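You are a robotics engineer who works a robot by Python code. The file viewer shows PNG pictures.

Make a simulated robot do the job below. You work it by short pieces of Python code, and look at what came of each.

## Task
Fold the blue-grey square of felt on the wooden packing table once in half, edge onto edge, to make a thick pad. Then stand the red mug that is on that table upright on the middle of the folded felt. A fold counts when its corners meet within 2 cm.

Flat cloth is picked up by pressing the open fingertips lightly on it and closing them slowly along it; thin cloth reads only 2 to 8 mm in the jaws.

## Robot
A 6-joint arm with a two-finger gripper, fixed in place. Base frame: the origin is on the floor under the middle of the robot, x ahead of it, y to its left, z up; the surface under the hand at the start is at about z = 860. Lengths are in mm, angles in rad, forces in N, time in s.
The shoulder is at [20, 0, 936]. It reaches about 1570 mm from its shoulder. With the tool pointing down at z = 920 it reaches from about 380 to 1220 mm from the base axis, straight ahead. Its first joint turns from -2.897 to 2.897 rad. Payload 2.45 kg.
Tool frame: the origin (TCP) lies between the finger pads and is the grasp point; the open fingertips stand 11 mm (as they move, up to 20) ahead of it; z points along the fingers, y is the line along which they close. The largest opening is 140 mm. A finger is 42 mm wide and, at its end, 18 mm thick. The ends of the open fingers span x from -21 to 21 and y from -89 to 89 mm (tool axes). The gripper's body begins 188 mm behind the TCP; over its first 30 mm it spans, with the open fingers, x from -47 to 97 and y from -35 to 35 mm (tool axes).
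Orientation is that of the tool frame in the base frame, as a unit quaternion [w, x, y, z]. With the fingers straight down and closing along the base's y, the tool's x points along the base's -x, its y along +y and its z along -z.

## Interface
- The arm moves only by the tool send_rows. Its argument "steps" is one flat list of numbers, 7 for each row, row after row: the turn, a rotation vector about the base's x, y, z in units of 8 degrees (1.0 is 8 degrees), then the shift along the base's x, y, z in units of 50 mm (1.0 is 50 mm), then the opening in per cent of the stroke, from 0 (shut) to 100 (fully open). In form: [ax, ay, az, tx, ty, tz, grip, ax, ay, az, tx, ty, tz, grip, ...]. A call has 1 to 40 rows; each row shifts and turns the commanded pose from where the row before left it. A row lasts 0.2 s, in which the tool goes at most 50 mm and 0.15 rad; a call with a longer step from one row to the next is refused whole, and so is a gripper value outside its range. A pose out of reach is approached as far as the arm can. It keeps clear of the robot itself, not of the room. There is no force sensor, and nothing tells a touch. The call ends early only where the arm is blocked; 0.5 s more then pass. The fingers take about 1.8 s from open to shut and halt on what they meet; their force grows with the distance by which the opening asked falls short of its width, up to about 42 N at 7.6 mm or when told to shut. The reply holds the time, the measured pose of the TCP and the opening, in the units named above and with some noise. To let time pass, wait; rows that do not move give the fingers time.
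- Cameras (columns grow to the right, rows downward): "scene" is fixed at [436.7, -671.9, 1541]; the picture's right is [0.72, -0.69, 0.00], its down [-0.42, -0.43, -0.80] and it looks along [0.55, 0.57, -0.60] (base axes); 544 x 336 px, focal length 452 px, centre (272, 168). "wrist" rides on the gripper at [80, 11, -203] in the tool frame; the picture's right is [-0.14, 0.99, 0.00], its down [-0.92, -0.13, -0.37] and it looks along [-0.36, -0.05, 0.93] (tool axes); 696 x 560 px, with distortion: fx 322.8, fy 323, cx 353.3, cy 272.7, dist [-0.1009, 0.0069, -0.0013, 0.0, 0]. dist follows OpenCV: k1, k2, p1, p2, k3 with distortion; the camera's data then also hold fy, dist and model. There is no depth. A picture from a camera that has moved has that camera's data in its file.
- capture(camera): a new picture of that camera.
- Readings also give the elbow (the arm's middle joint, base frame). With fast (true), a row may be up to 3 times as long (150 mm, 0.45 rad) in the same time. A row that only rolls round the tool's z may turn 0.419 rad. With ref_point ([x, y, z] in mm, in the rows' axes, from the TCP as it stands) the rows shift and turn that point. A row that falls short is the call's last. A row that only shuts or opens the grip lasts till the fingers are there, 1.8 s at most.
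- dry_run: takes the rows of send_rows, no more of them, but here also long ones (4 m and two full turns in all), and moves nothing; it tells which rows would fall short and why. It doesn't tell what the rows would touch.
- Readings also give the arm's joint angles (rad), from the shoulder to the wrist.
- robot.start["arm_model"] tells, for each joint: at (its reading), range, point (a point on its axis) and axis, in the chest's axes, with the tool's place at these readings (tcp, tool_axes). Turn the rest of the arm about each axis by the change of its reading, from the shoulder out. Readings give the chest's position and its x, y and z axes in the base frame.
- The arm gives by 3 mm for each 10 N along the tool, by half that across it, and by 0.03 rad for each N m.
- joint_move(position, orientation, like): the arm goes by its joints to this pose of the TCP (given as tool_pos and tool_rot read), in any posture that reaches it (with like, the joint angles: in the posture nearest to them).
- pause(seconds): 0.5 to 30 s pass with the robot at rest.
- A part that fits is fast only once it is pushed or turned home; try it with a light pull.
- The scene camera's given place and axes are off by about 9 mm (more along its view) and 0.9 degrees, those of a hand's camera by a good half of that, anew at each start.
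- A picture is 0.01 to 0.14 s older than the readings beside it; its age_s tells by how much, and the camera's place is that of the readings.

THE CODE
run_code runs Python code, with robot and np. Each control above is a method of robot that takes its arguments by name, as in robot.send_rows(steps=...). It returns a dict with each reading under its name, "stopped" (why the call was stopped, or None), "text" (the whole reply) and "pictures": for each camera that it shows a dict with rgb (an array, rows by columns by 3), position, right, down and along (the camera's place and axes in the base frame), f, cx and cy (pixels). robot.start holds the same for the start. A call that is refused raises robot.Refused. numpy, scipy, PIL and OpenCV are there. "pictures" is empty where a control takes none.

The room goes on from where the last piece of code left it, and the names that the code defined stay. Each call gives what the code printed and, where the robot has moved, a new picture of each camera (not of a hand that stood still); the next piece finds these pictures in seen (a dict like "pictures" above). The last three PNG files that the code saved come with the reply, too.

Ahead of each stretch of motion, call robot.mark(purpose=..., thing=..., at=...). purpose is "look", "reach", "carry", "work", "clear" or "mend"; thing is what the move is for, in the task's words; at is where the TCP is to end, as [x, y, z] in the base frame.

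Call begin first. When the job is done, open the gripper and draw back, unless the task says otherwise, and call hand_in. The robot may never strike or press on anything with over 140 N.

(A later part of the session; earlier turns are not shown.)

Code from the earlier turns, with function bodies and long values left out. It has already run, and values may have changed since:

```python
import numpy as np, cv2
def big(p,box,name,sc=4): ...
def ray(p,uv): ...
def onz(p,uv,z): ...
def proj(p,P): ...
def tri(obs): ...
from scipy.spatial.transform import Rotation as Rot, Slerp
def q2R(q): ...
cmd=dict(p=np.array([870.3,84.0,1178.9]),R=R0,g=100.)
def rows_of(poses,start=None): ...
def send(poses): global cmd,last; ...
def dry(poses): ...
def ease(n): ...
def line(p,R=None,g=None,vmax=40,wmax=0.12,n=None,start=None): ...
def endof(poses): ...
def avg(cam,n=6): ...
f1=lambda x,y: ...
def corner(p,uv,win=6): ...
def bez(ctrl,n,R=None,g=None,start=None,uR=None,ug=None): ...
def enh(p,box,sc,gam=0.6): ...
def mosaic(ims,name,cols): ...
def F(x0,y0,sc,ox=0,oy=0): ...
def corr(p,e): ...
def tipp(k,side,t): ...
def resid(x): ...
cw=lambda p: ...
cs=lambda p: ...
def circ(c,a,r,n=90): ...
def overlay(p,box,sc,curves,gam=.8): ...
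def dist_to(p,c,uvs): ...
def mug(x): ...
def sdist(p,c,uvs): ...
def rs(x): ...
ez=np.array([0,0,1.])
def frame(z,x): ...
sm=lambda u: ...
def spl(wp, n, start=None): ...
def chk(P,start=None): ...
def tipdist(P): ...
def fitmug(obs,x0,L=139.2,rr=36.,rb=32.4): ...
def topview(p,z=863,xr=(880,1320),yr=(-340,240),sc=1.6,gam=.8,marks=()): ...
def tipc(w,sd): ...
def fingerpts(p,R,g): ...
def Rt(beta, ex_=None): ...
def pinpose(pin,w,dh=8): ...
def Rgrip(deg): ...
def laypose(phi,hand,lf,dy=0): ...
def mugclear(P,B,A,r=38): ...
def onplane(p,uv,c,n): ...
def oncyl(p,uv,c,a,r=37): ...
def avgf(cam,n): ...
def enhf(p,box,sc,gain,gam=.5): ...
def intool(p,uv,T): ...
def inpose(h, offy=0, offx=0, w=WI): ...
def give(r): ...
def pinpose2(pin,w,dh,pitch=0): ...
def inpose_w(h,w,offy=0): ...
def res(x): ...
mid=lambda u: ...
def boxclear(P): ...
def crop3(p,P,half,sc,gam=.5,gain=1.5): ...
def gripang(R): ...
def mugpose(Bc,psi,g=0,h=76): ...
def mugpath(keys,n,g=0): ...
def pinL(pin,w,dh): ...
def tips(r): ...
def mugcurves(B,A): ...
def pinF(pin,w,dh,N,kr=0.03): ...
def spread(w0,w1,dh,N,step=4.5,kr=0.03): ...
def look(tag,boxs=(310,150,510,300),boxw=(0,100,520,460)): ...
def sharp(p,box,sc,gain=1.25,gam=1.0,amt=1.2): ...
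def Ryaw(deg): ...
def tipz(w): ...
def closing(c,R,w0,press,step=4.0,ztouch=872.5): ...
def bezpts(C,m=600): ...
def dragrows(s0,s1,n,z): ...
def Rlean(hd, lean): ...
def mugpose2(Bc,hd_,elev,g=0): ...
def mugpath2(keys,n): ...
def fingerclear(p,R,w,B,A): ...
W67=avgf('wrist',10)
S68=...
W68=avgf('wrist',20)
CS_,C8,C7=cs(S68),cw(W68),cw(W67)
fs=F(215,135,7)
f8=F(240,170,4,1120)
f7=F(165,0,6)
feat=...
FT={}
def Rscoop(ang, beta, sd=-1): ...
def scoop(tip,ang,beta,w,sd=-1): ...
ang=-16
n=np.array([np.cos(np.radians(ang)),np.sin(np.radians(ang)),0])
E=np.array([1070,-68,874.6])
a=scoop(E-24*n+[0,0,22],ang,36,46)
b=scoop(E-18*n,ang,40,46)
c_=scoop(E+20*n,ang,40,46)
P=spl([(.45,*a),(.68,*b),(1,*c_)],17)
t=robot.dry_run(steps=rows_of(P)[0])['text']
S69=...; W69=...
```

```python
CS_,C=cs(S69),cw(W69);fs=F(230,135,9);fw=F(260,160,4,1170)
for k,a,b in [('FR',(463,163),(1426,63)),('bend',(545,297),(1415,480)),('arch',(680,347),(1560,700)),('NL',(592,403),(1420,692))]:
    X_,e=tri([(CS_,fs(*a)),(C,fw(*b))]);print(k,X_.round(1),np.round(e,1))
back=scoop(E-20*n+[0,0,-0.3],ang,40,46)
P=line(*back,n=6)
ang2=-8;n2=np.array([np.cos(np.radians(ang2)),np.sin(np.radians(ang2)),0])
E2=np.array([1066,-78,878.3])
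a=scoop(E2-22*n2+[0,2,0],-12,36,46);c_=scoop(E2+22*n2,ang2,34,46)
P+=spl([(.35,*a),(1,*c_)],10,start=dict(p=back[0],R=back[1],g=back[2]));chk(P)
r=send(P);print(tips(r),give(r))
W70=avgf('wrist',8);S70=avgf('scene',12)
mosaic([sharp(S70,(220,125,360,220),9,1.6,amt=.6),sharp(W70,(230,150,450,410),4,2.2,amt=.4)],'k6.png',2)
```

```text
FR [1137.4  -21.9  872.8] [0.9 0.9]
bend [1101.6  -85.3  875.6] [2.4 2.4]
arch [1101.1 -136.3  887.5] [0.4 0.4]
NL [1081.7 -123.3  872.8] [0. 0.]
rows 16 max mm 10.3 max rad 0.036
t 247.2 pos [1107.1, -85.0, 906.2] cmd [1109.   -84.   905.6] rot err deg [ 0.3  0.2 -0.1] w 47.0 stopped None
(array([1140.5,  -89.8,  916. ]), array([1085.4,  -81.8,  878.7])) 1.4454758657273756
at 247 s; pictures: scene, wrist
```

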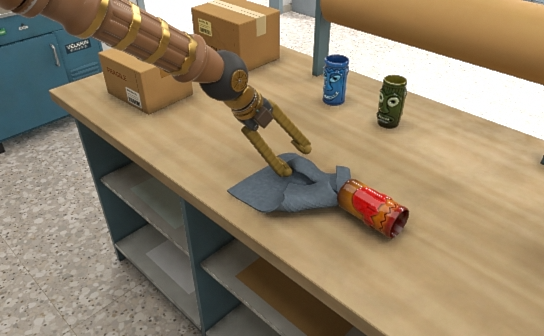

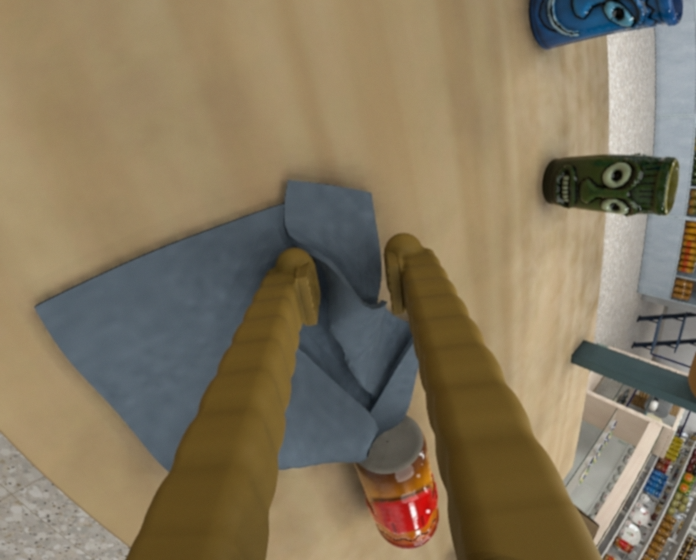

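View /workdir/runs/start0/k6.png

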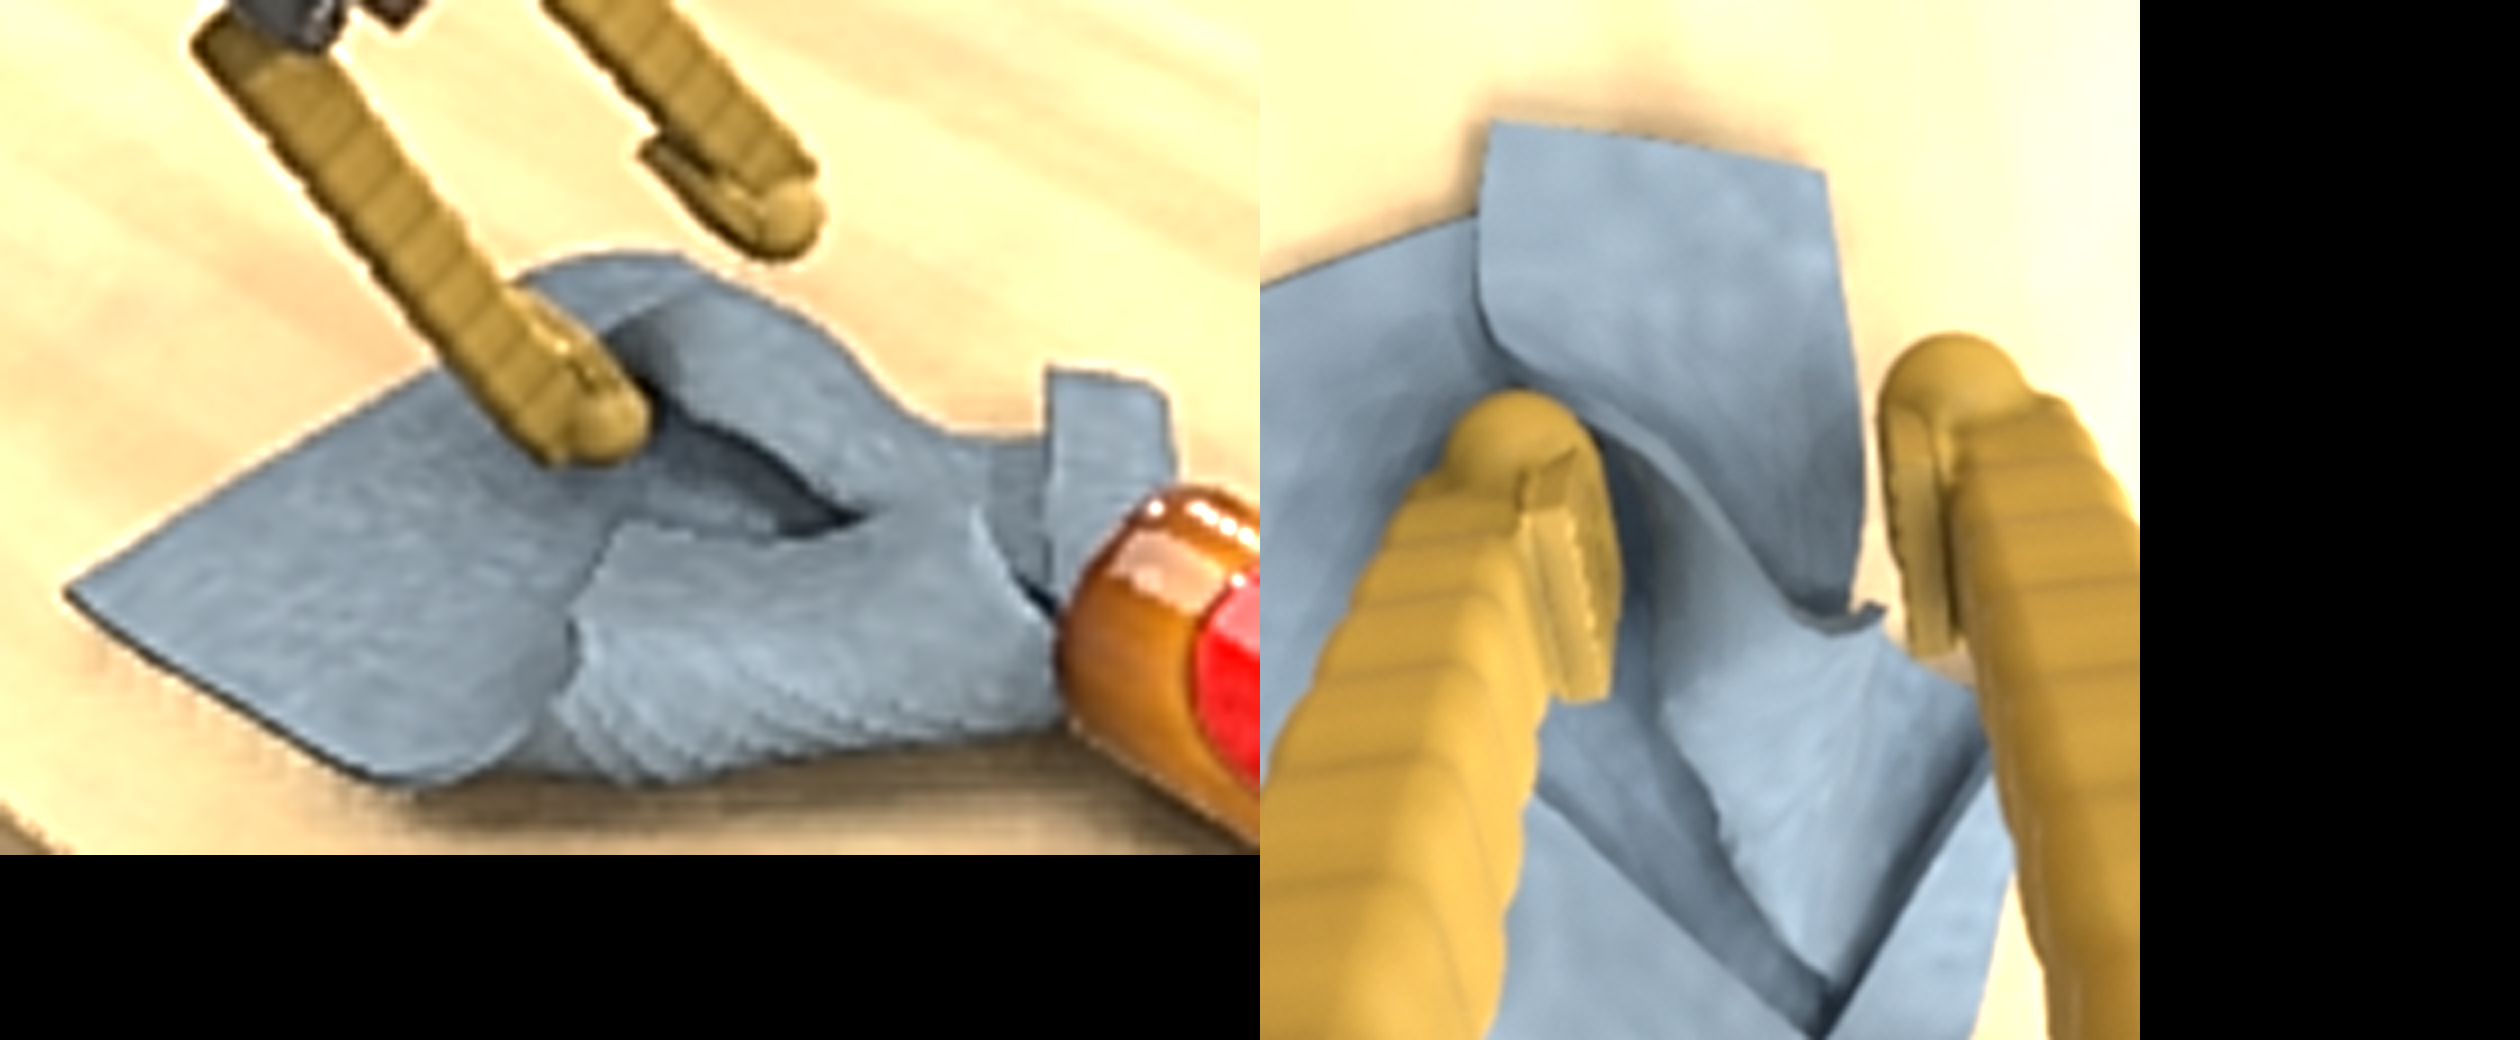

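```python
CS_,C=cs(S70),cw(W70);fs=F(220,125,9);fw=F(230,150,4,1260)
def curvetri(pa,A_,pb,B_):
    B_=np.array(B_,float);t=np.linspace(0,len(B_)-1,120);Bd=np.stack([np.interp(t,range(len(B_)),B_[:,k]) for k in(0,1)],1)
    for uv in A_:
        best=min(((tri([(pa,uv),(pb,tuple(b))]),i) for i,b in enumerate(Bd)),key=lambda x:x[0][1][0])
        print(best[0][0].round(1),round(best[0][1][0],1),round(t[best[1]],1))
crs=[fs(*x) for x in [(595,338),(640,312),(700,285),(760,295),(830,335),(880,385),(940,432)]]
curvetri(C,[fw(*x) for x in [(1520,362),(1600,405),(1660,445),(1720,520),(1780,595),(1830,630),(1880,612)]],CS_,crs)
print('edge');curvetri(C,[fw(*x) for x in [(1655,600),(1660,710),(1720,820),(1770,920)]],CS_,[fs(*x) for x in [(640,370),(680,415),(760,445),(830,500),(870,515)]])
print('NR',onz(C,(35,306),864.5))
```

```text
[1101.5  -60.5  875.2] 10.5 0.0
[1103.5  -67.2  881.7] 3.3 0.0
[1105.5  -74.   889. ] 0.1 0.3
[1106.4  -85.8  901.2] 0.1 1.1
[1107.5  -97.7  911.9] 0.0 1.7
[1112.6 -106.2  915.8] 0.1 2.3
[1130.6 -117.2  903.9] 0.1 3.4
edge
[1095.   -99.3  890.1] 0.0 0.3
[1088.5 -118.7  891.6] 0.1 1.1
[1092.9 -148.8  890. ] 0.0 2.4
[1094.8 -177.6  889.2] 1.4 4.0
NR [943.3 -29.2 864.5]
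at 247 s; pictures: none, as the robot has not moved
```

```python
tp=np.array([1090,-86,879.])
a=scoop(tp,-4,9,36)
P=line(*a,n=7)
ws=np.linspace(36,0,7)[1:]
for w in ws:
    wl=min(36,w+6);p,R,g=scoop(tp+[6*(1-wl/36),0,0],-4,9,wl);P.append((p,R,w/1.4))
p,R,g=scoop(tp+[6,0,0],-4,9,0);P+=[(p,R,0),(p,R,0)]
chk(P)
r=send(P);print(tips(r),give(r))
W71=avgf('wrist',8);S71=avgf('scene',12)
mosaic([sharp(S71,(220,115,360,220),9,1.6,amt=.6),sharp(W71,(230,150,450,410),4,2.2,amt=.4)],'k7.png',2)
```

```text
rows 15 max mm 3.1 max rad 0.098
t 255.6 pos [1101.8, -86.8, 891.8] cmd [1104.2  -86.6  891.1] rot err deg [-0.2 -0.  -0.3] w 3.8 stopped None
(array([1115.2,  -87.8,  883.1]), array([1091.8,  -86.1,  879.3])) 1.1059072746176133
at 256 s; pictures: scene, wrist
```

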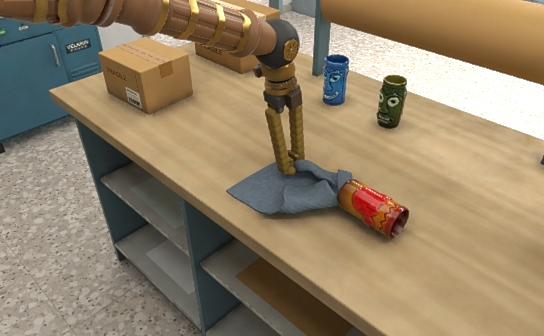

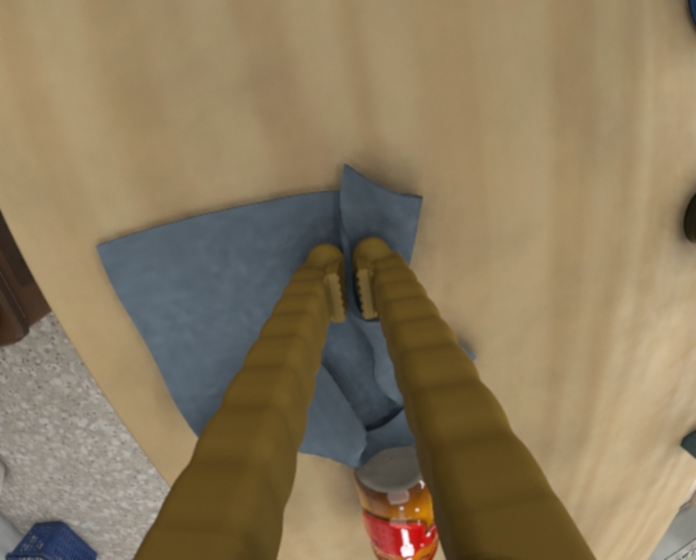

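View /workdir/runs/start0/k7.png

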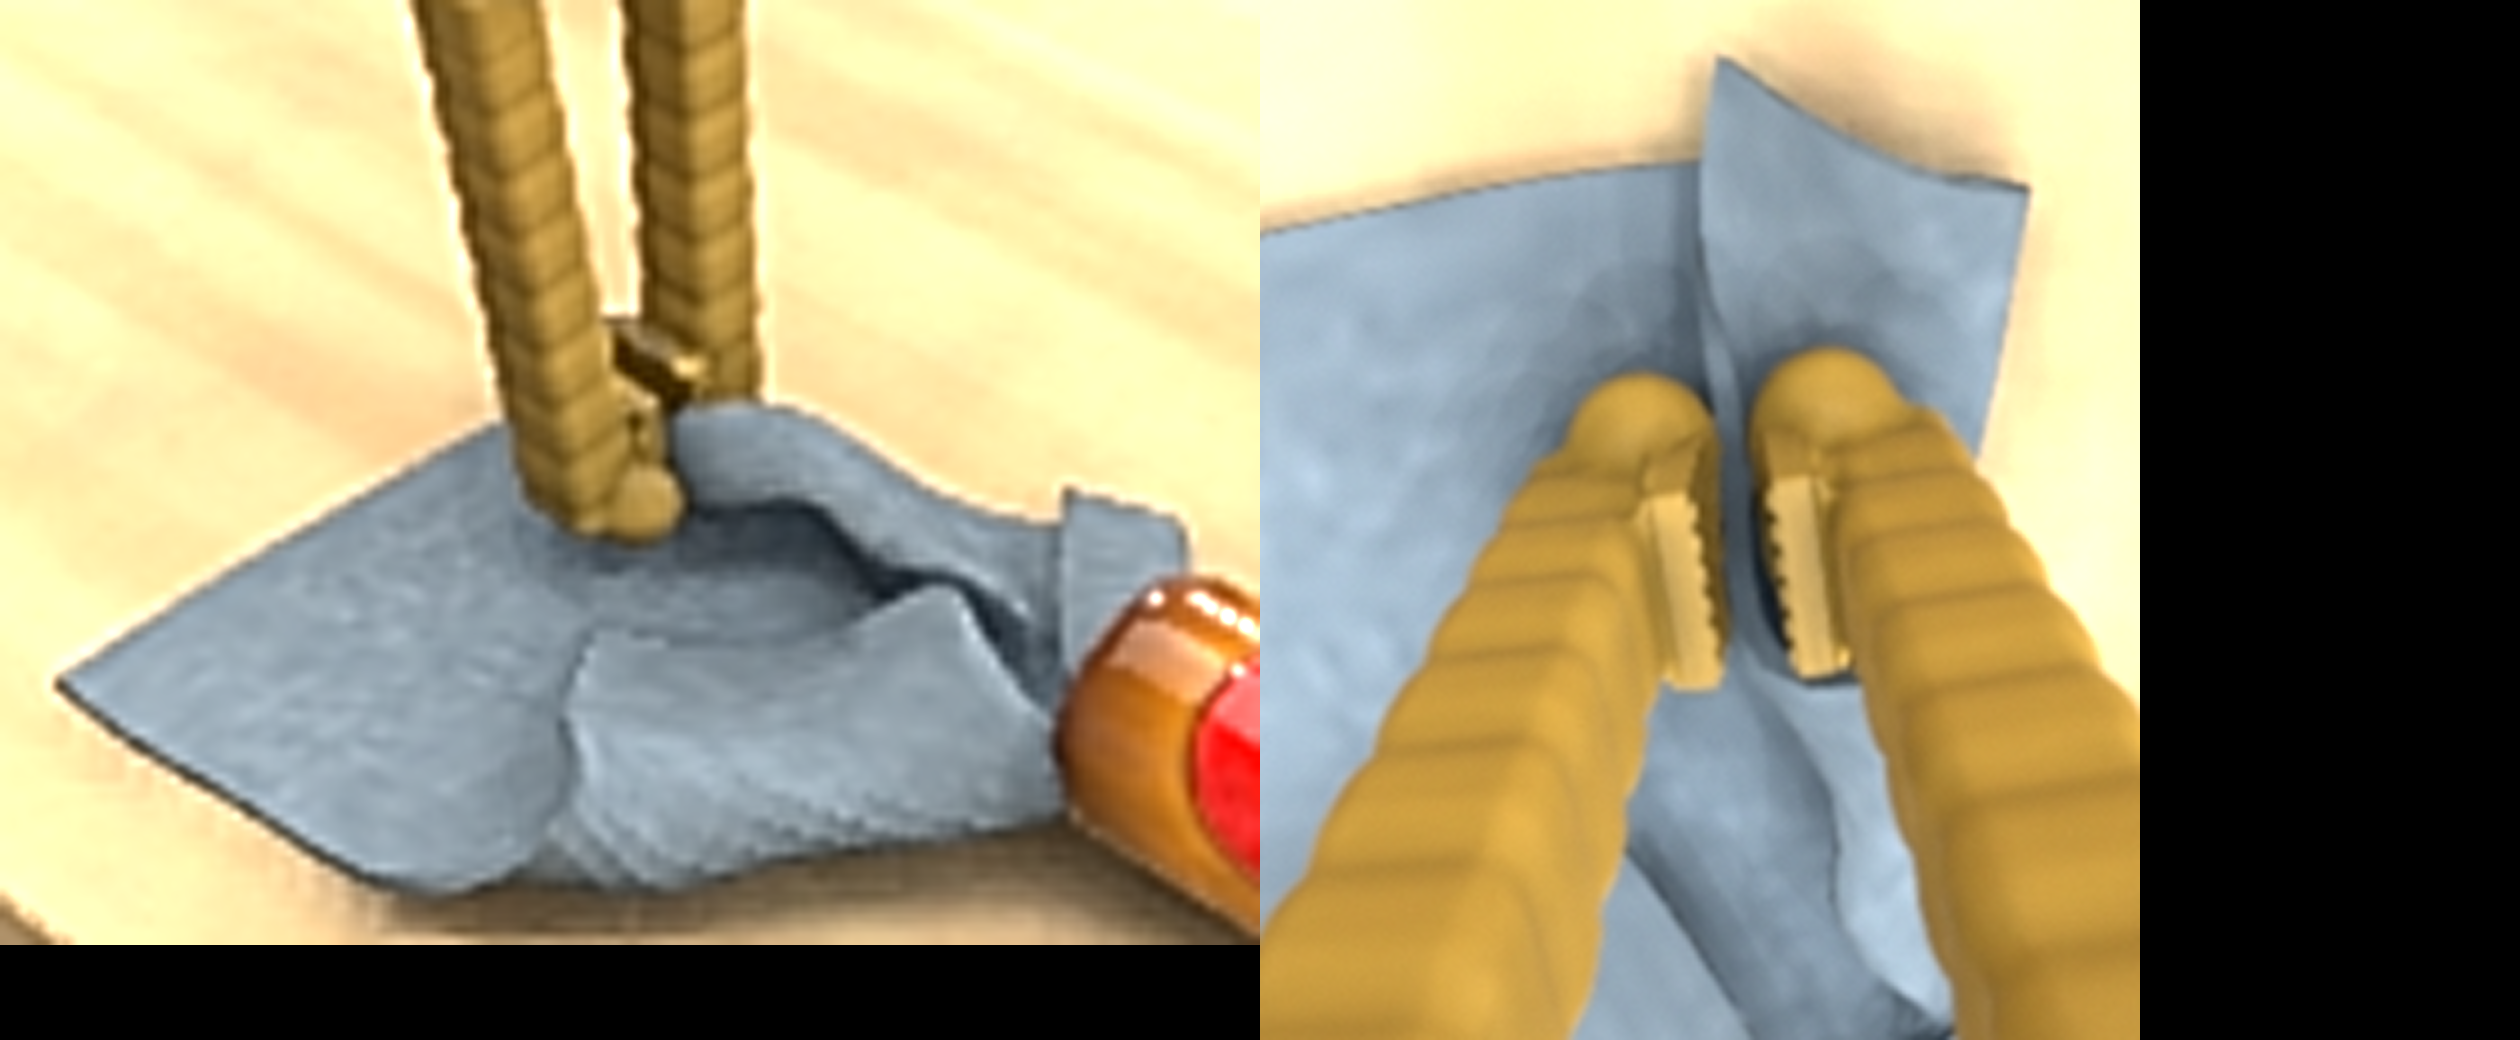

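```python
Re=Rscoop(-3,8)
P=spl([(.3,np.array([1122,-90,938.]),Rscoop(-4,8),0),(.62,np.array([1188,-100,936.]),Re,0),(1,np.array([1232,-108,893.]),Re,0)],14);chk(P)
t=robot.dry_run(steps=rows_of(P)[0])['text'];print(t)
if 'every row is in reach' in t:
    robot.mark(purpose='mend',thing='felt',at=[1232.,-108.,893.])
    r=send(P);print(tips(r),give(r))
    W72=avgf('wrist',8);S72=avgf('scene',12)
    mosaic([sharp(S72,(215,105,395,235),6,1.5,amt=.6),enhf(W72,(0,80,560,560),2,1.8,.9)],'k8.png',2)
```

```text
rows 14 max mm 17.9 max rad 0.006
every row is in reach
t 258.9 pos [1230.5, -111.1, 893.3] cmd [1232. -108.  893.] rot err deg [ 0.3 -0.   0.1] w 3.8 stopped None
(array([1243.8, -111.7,  884.3]), array([1220.2, -110.5,  881. ])) 0.48297432651728334
at 259 s; pictures: scene, wrist
```

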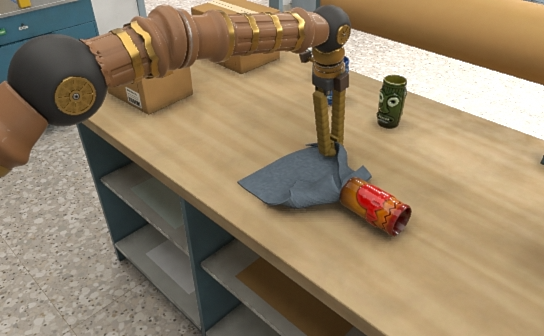

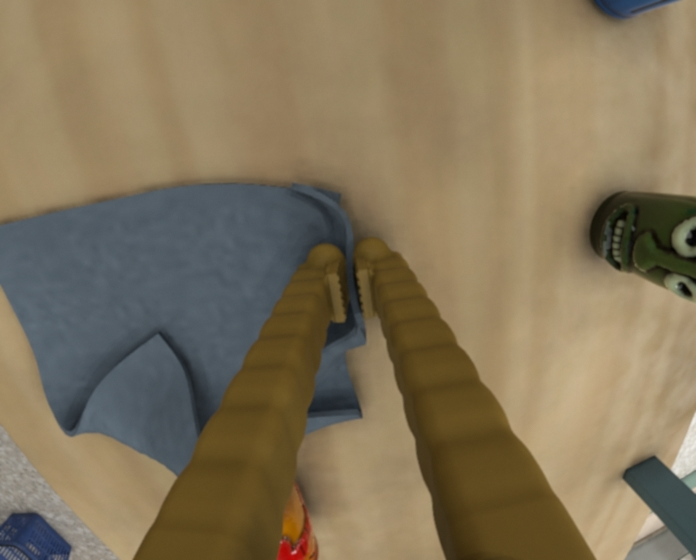

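```python
mosaic([sharp(S72,(228,125,398,230),8,1.5,amt=.6),sharp(W72,(240,160,420,450),4,2.1,amt=.4)],'k9.png',2)
mosaic([topview(cw(W72),865,(900,1300),(-300,40),2.4),topview(cs(S72),865,(900,1300),(-300,40),2.4)],'k10.png',2)
```

```text
at 259 s; pictures: k10.png
```

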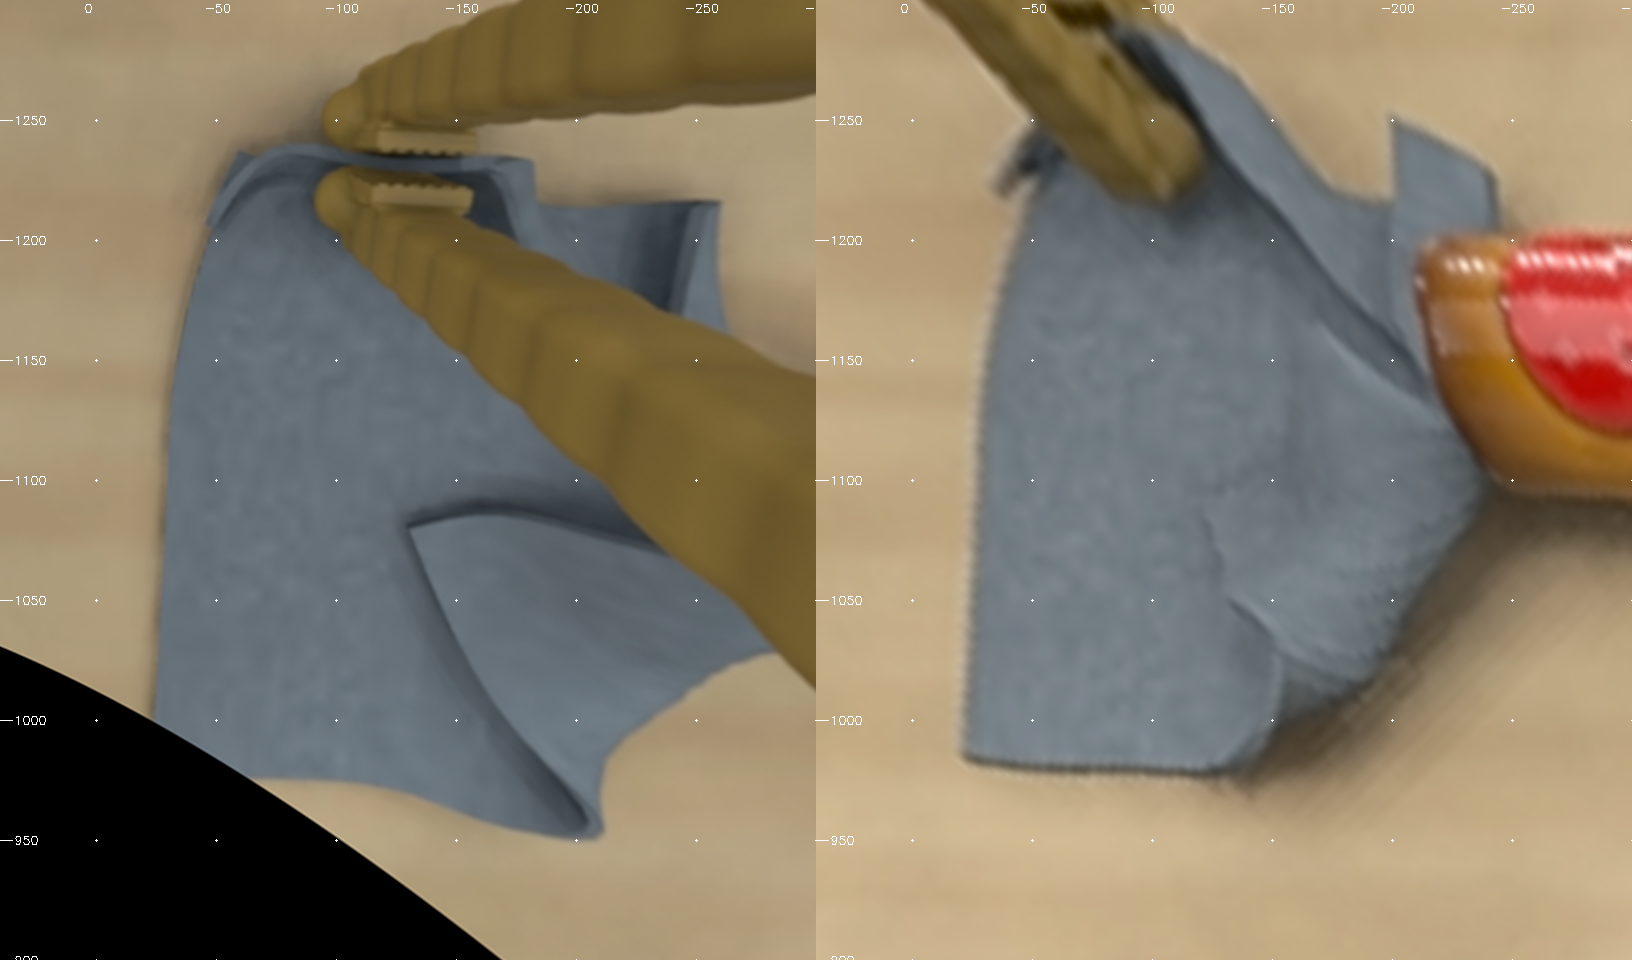

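View /workdir/runs/start0/k9.png

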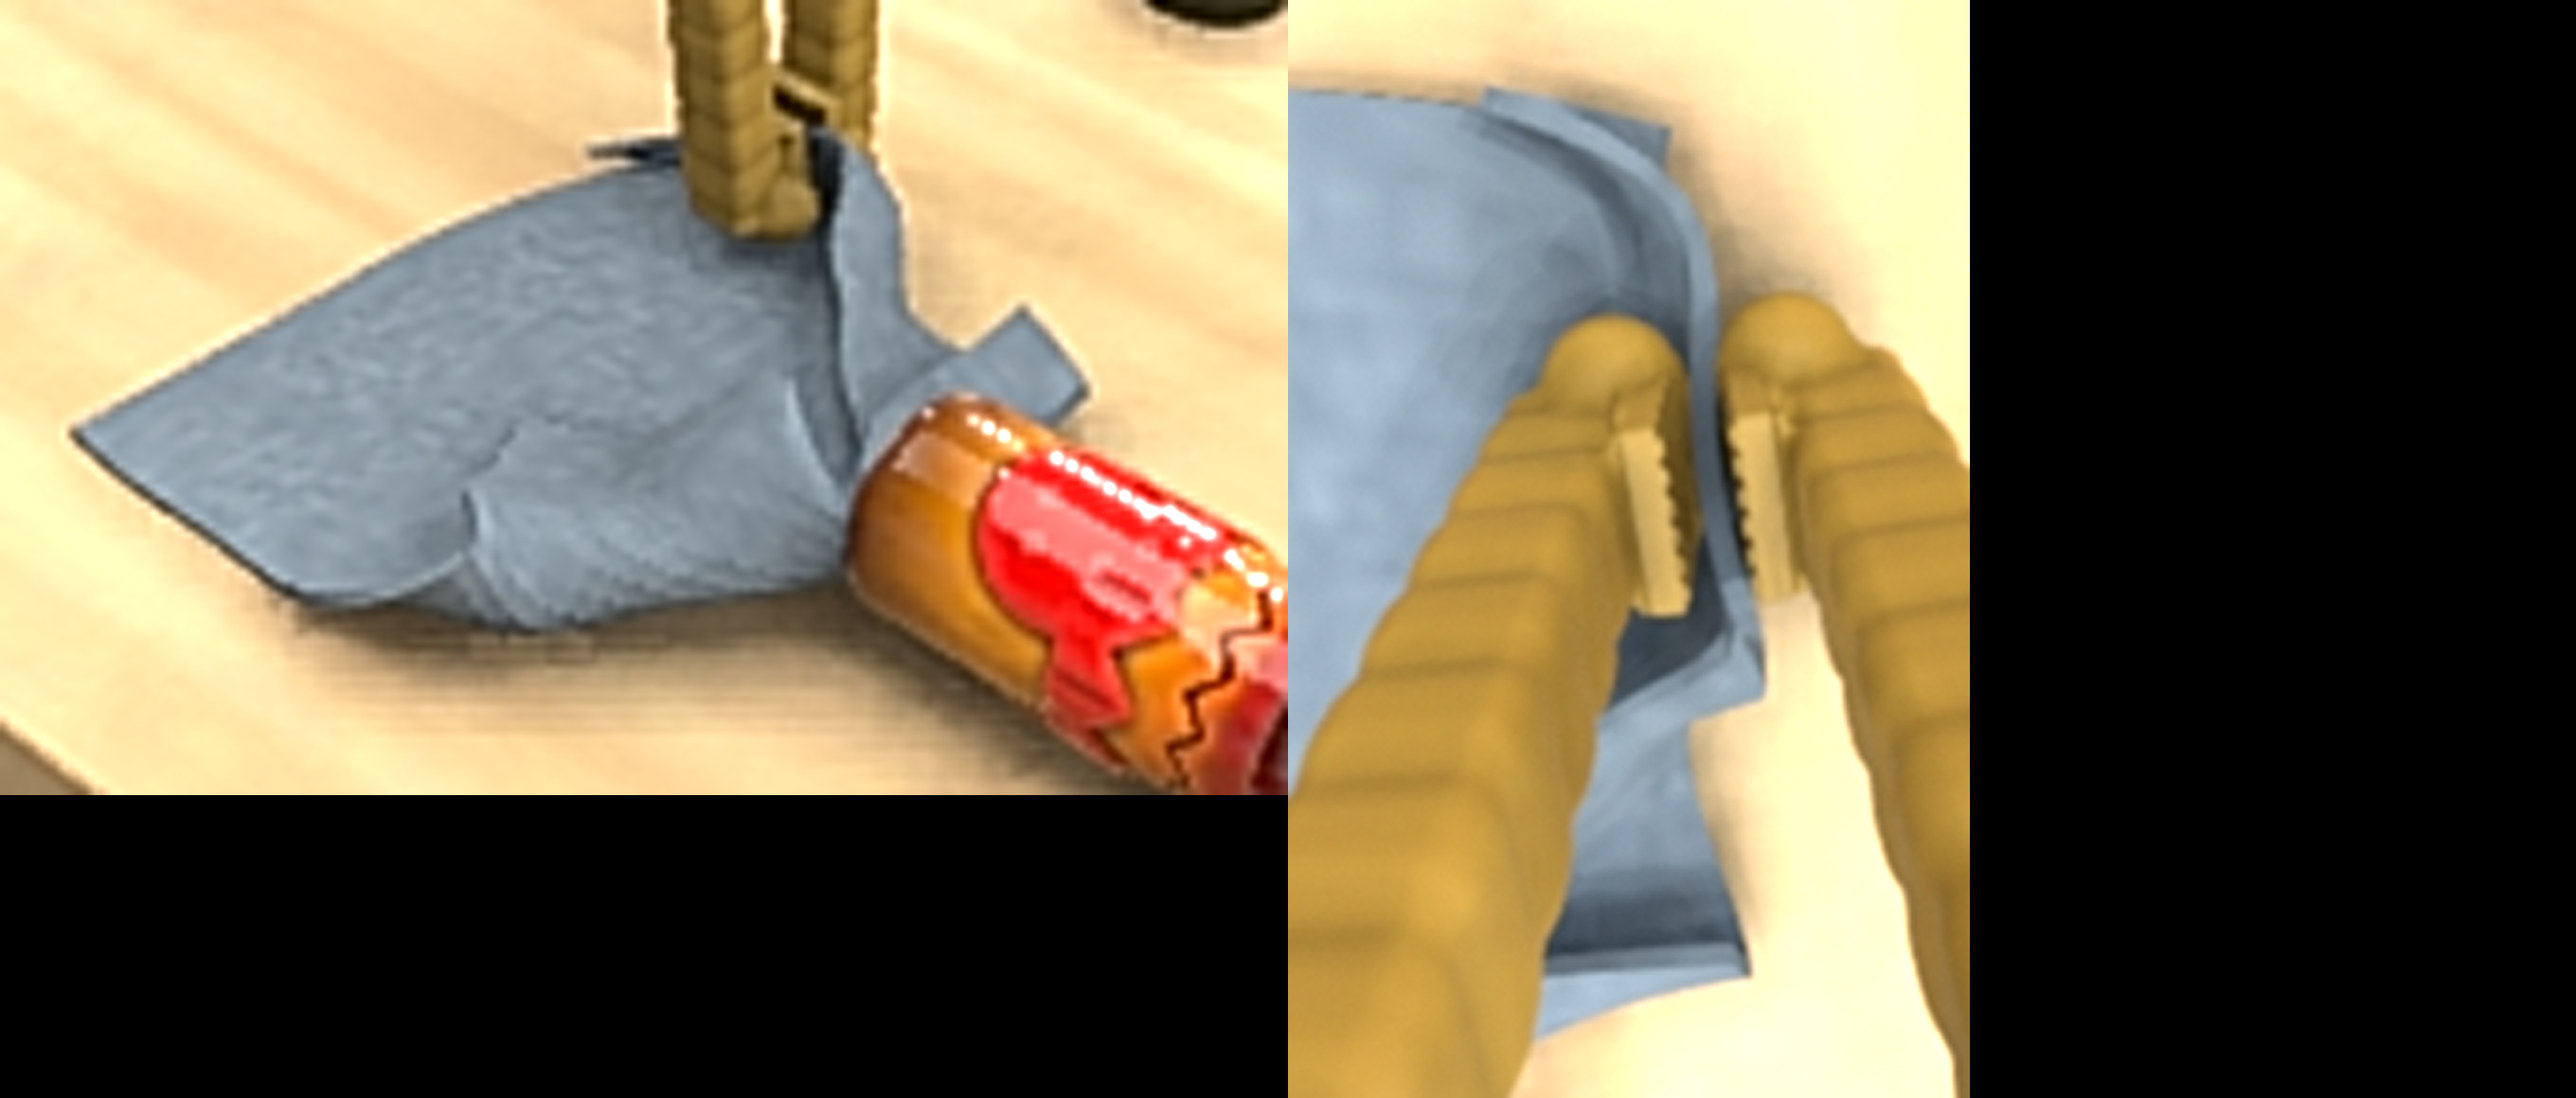

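```python
tp=np.array([1222,-109,872.3])
P=line(*scoop(tp,-3,12,3.8),n=3);P=[(p,R,0) for p,R,g in P]
ws=np.linspace(4,76,7)
for k in range(1,7):
    p,R,g=scoop(tp,-3,12+4*k/6,ws[k-1]);P.append((p,R,ws[k]/1.4))
P.append(scoop(tp,-3,16,76));chk(P)
r=send(P);print(tips(r),give(r))
W73=avgf('wrist',8);S73=avgf('scene',12)
mosaic([sharp(S73,(228,115,398,230),7,1.5,amt=.6),sharp(W73,(200,130,470,470),3,2.0,amt=.4)],'k11.png',2)
```

```text
rows 10 max mm 6.0 max rad 0.035
t 261.4 pos [1261.1, -112.4, 894.3] cmd [1265.5 -111.3  894.4] rot err deg [-0.1  0.5 -0. ] w 76.3 stopped None
(array([1309.9, -115. ,  898.3]), array([1217.2, -110.1,  872.5])) 1.1139675134698857
at 261 s; pictures: scene, wrist
```

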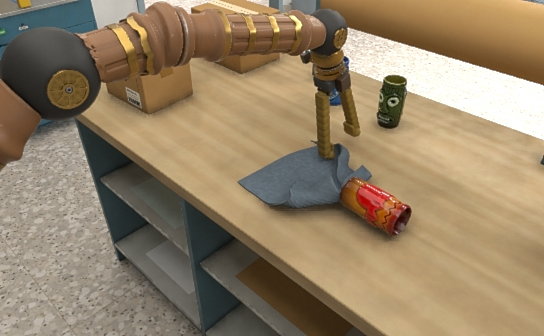

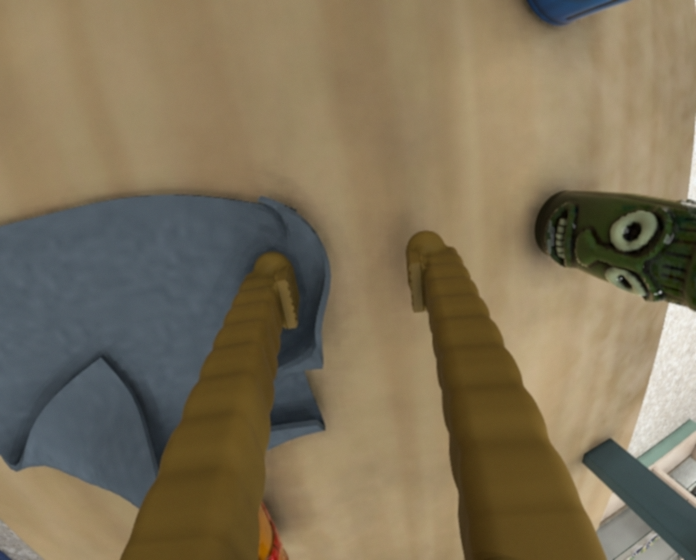

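View /workdir/runs/start0/k11.png

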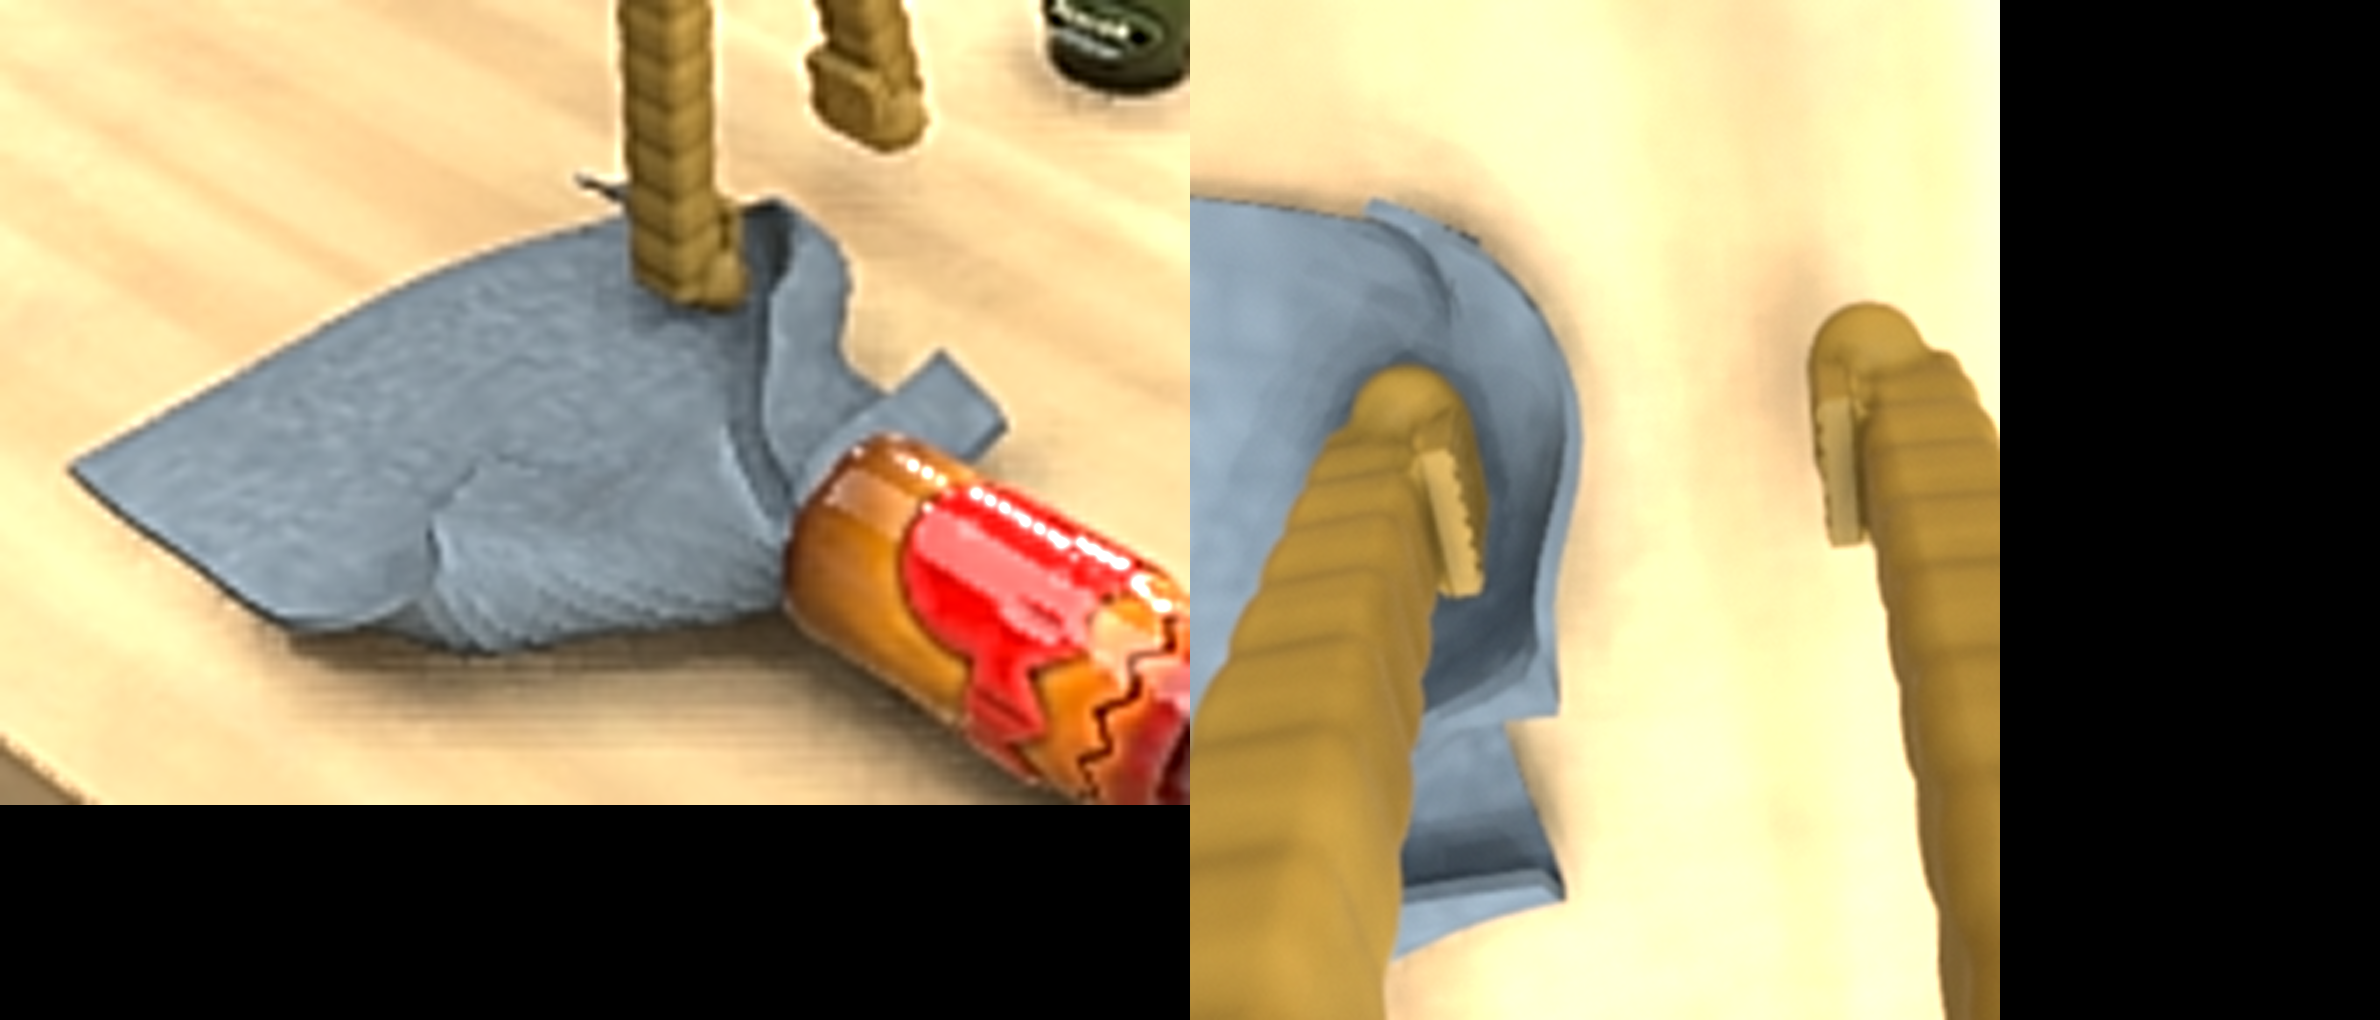

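```python
def sweeppose(pin,ang,w,dh,N=0,sd=-1):
    beta=np.degrees(np.arcsin(dh/(w+20)));p,R,g=scoop(pin,ang,beta,w,sd)
    M=np.cross((np.array(pin)-p)/1000,N*ez)
    return (p-0.3*N*ez,Rot.from_rotvec(-0.014*M)*R,g)
def sweep(pin,ang,w0,w1,dh,N,step=8,sd=-1):
    n=int(round((w1-w0)/step));ws=np.linspace(w0,w1,n+1);P=[]
    for k in range(n+1):
        p,R,g=sweeppose(pin,ang,ws[k],dh,N,sd);P.append((p,R,ws[min(k+1,n)]/1.4))
    return P
pin=np.array([1172,-78,872.5]);an=8
a=sweeppose(pin,an,4,5,7)
P=spl([(.3,cmd['p']+[-8,2,30],cmd['R'],45),(.7,a[0]+[10,-4,30],a[1],4/1.4),(1,*a)],12)
P=[(p,R,g if k<7 else 4/1.4) for k,(p,R,g) in enumerate(P)]
P+=sweep(pin,an,4,104,5,7)
chk(P);print([round(g*1.4,1) for p,R,g in P])
t=robot.dry_run(steps=rows_of(P)[0])['text'];print(t)
if 'every row is in reach' in t:
    robot.mark(purpose='mend',thing='felt',at=[float(v) for v in P[-1][0]])
    r=send(P);print(tips(r),give(r))
    W74=avgf('wrist',8);S74=avgf('scene',12)
    mosaic([sharp(S74,(228,115,398,230),7,1.5,amt=.6),sharp(W74,(180,130,500,520),3,2.0,amt=.4)],'k12.png',2)
```

```text
rows 25 max mm 19.8 max rad 0.06
[74.6, 71.1, 66.2, 60.0, 47.0, 30.2, 14.6, 4.0, 4.0, 4.0, 4.0, 4.0, np.float64(12.3), np.float64(20.7), np.float64(29.0), np.float64(37.3), np.float64(45.7), np.float64(54.0), np.float64(62.3), np.float64(70.7), np.float64(79.0), np.float64(87.3), np.float64(95.7), np.float64(104.0), np.float64(104.0)]
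every row is in reach
t 267.2 pos [1227.6, -70.1, 880.5] cmd [1233.1  -69.4  879.7] rot err deg [ 0.   0.8 -0.1] w 104.6 stopped None
(array([1289.5,  -61.5,  875.8]), array([1166.1,  -78.6,  871.8])) 1.0958812148480535
at 267 s; pictures: scene, wrist
```

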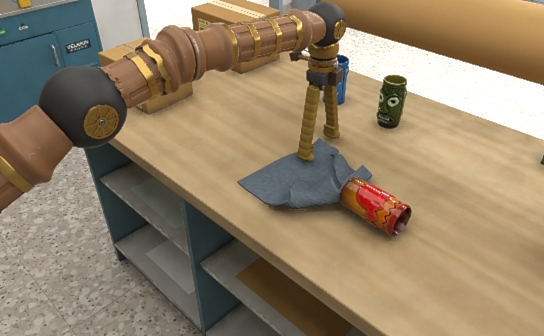

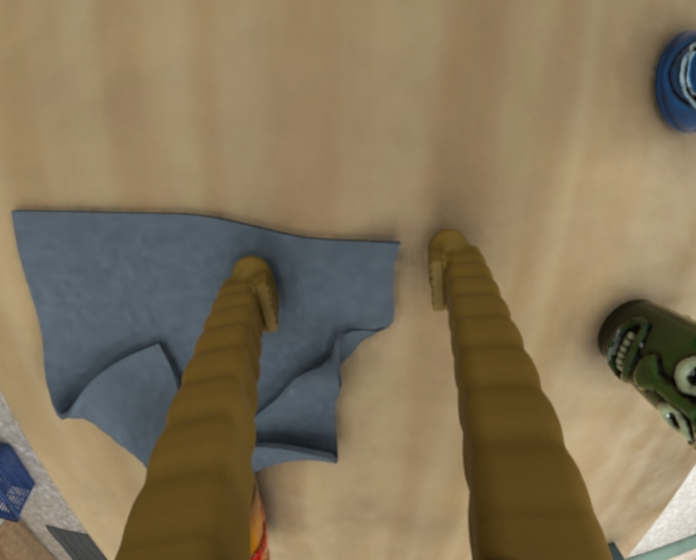

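View /workdir/runs/start0/k12.png

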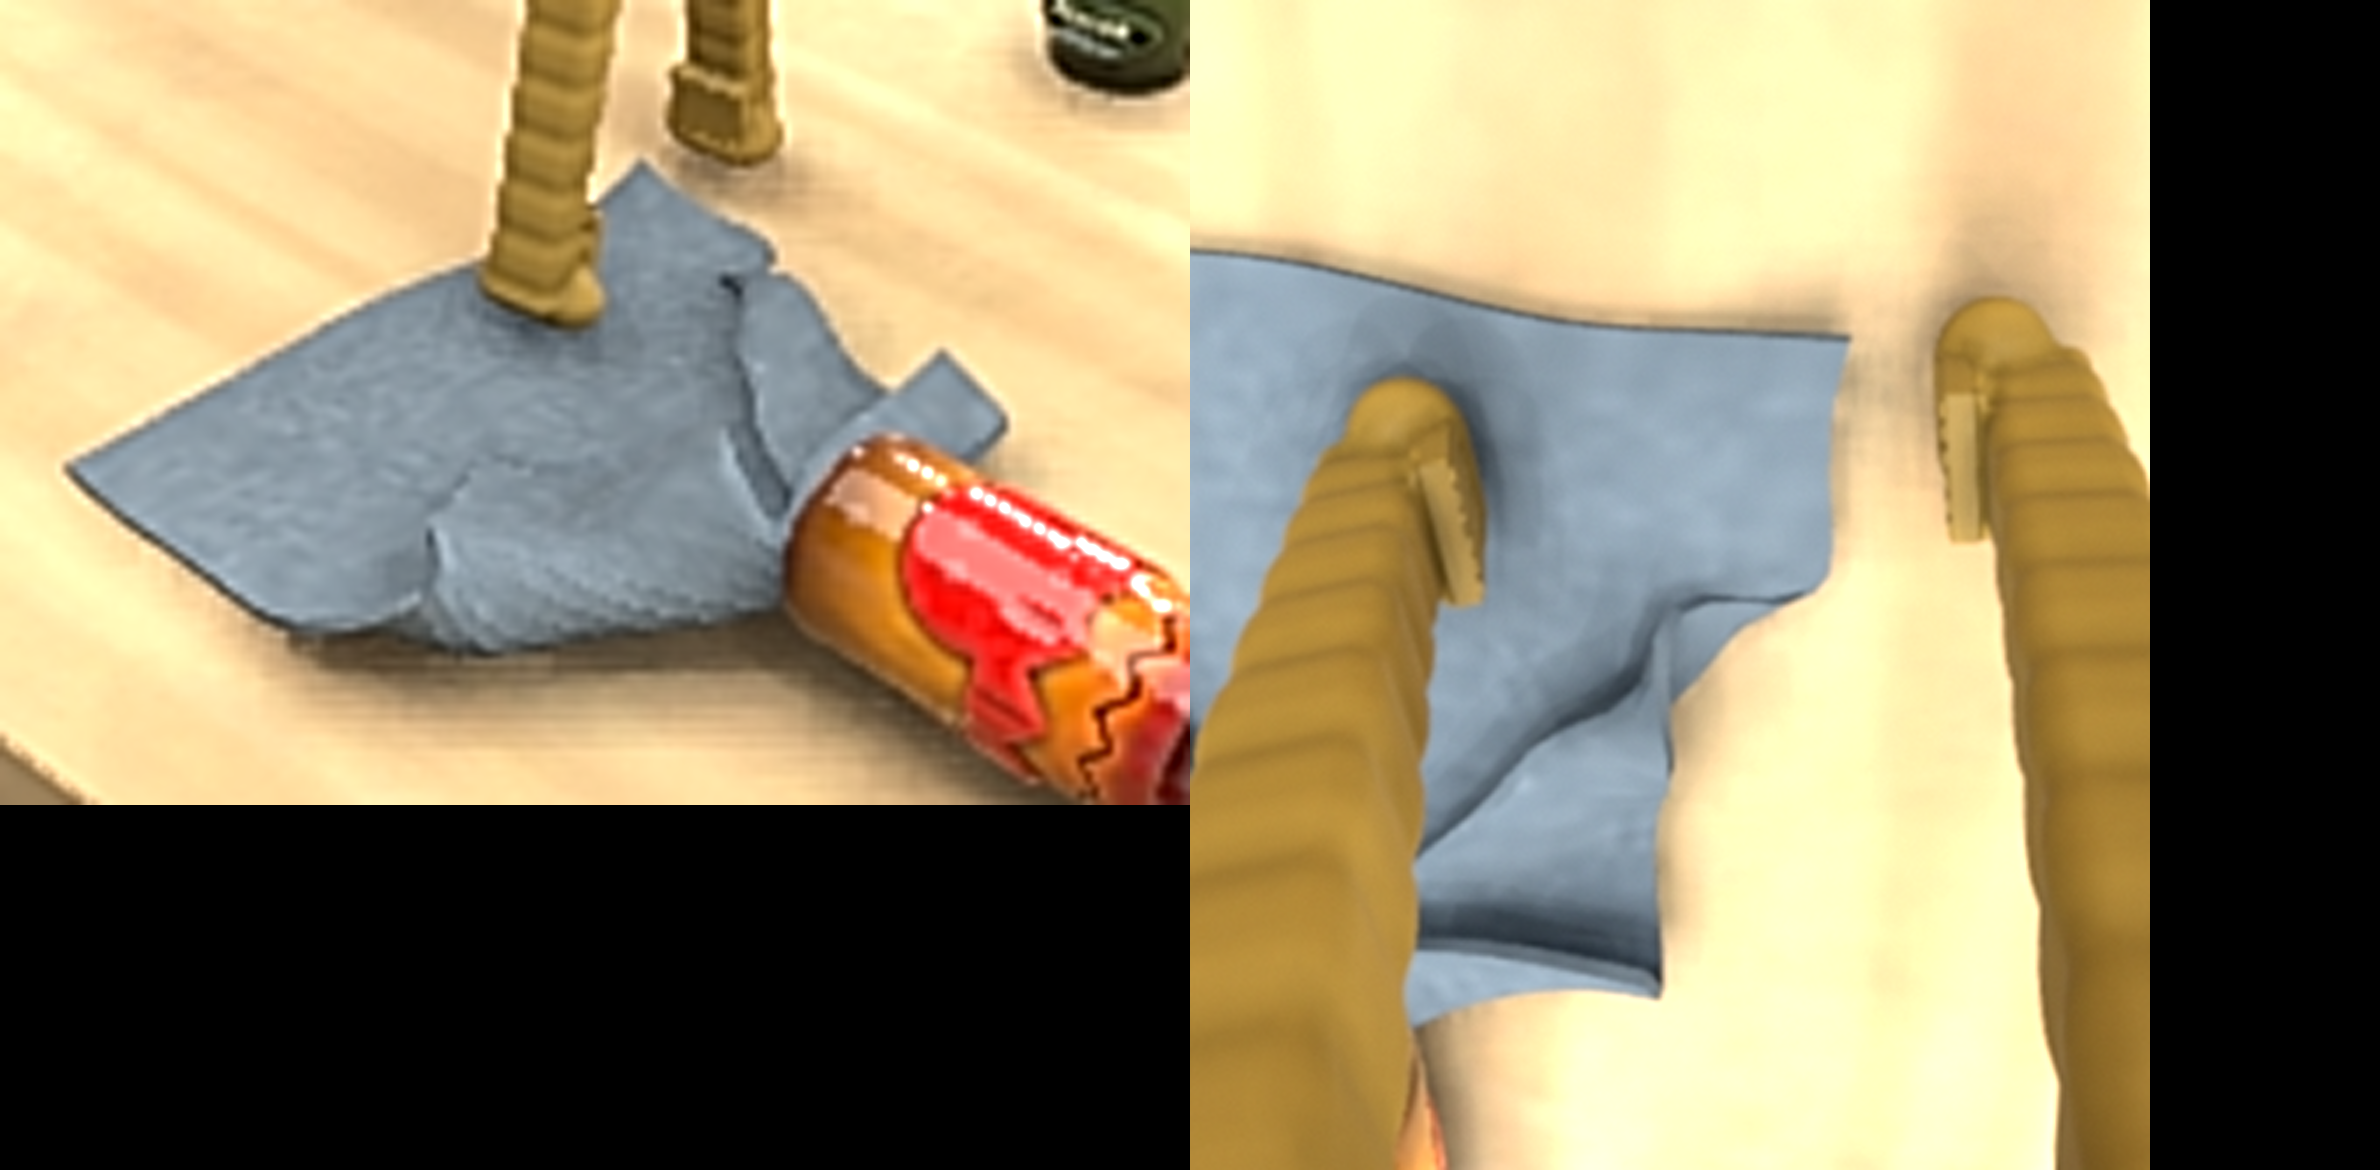

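```python
W74=avgf('wrist',16);S74=avgf('scene',24)
CS_,C=cs(S74),cw(W74);fs=F(228,115,7);fw=F(180,130,3,1190)
for k,a,b in [('FR',(642,159),(1851,337)),('valley',(775,252),(1828,580)),('pleat top',(722,280),(1668,610)),('FL',(942,351),(1655,975)),('FLfold',(1008,422),(1662,997)),('edge3',(885,392),(1657,850))]:
    X_,e=tri([(CS_,fs(*a)),(C,fw(*b))]);print(k,X_.round(1),np.round(e,1))
print('NR',onz(C,(13,210),864.5),onz(CS_,fs(66,467),864.5))
mosaic([topview(C,866,(920,1300),(-320,20),2.6),topview(CS_,866,(920,1300),(-320,20),2.6)],'k13.png',2)
```

```text
FR [1262.6  -47.8  874.6] [0.3 0.3]
valley [1261.9 -114.8  863.4] [0.6 0.6]
pleat top [1222.1 -118.6  871.9] [0.7 0.7]
FL [1216.  -219.3  894.9] [0.4 0.4]
FLfold [1216.9 -248.5  879.2] [0.6 0.6]
edge3 [1215.9 -199.9  867.5] [1.4 1.4]
NR [984.8 -21.6 864.5] [985.7 -20.3 864.5]
at 267 s; pictures: k13.png
```

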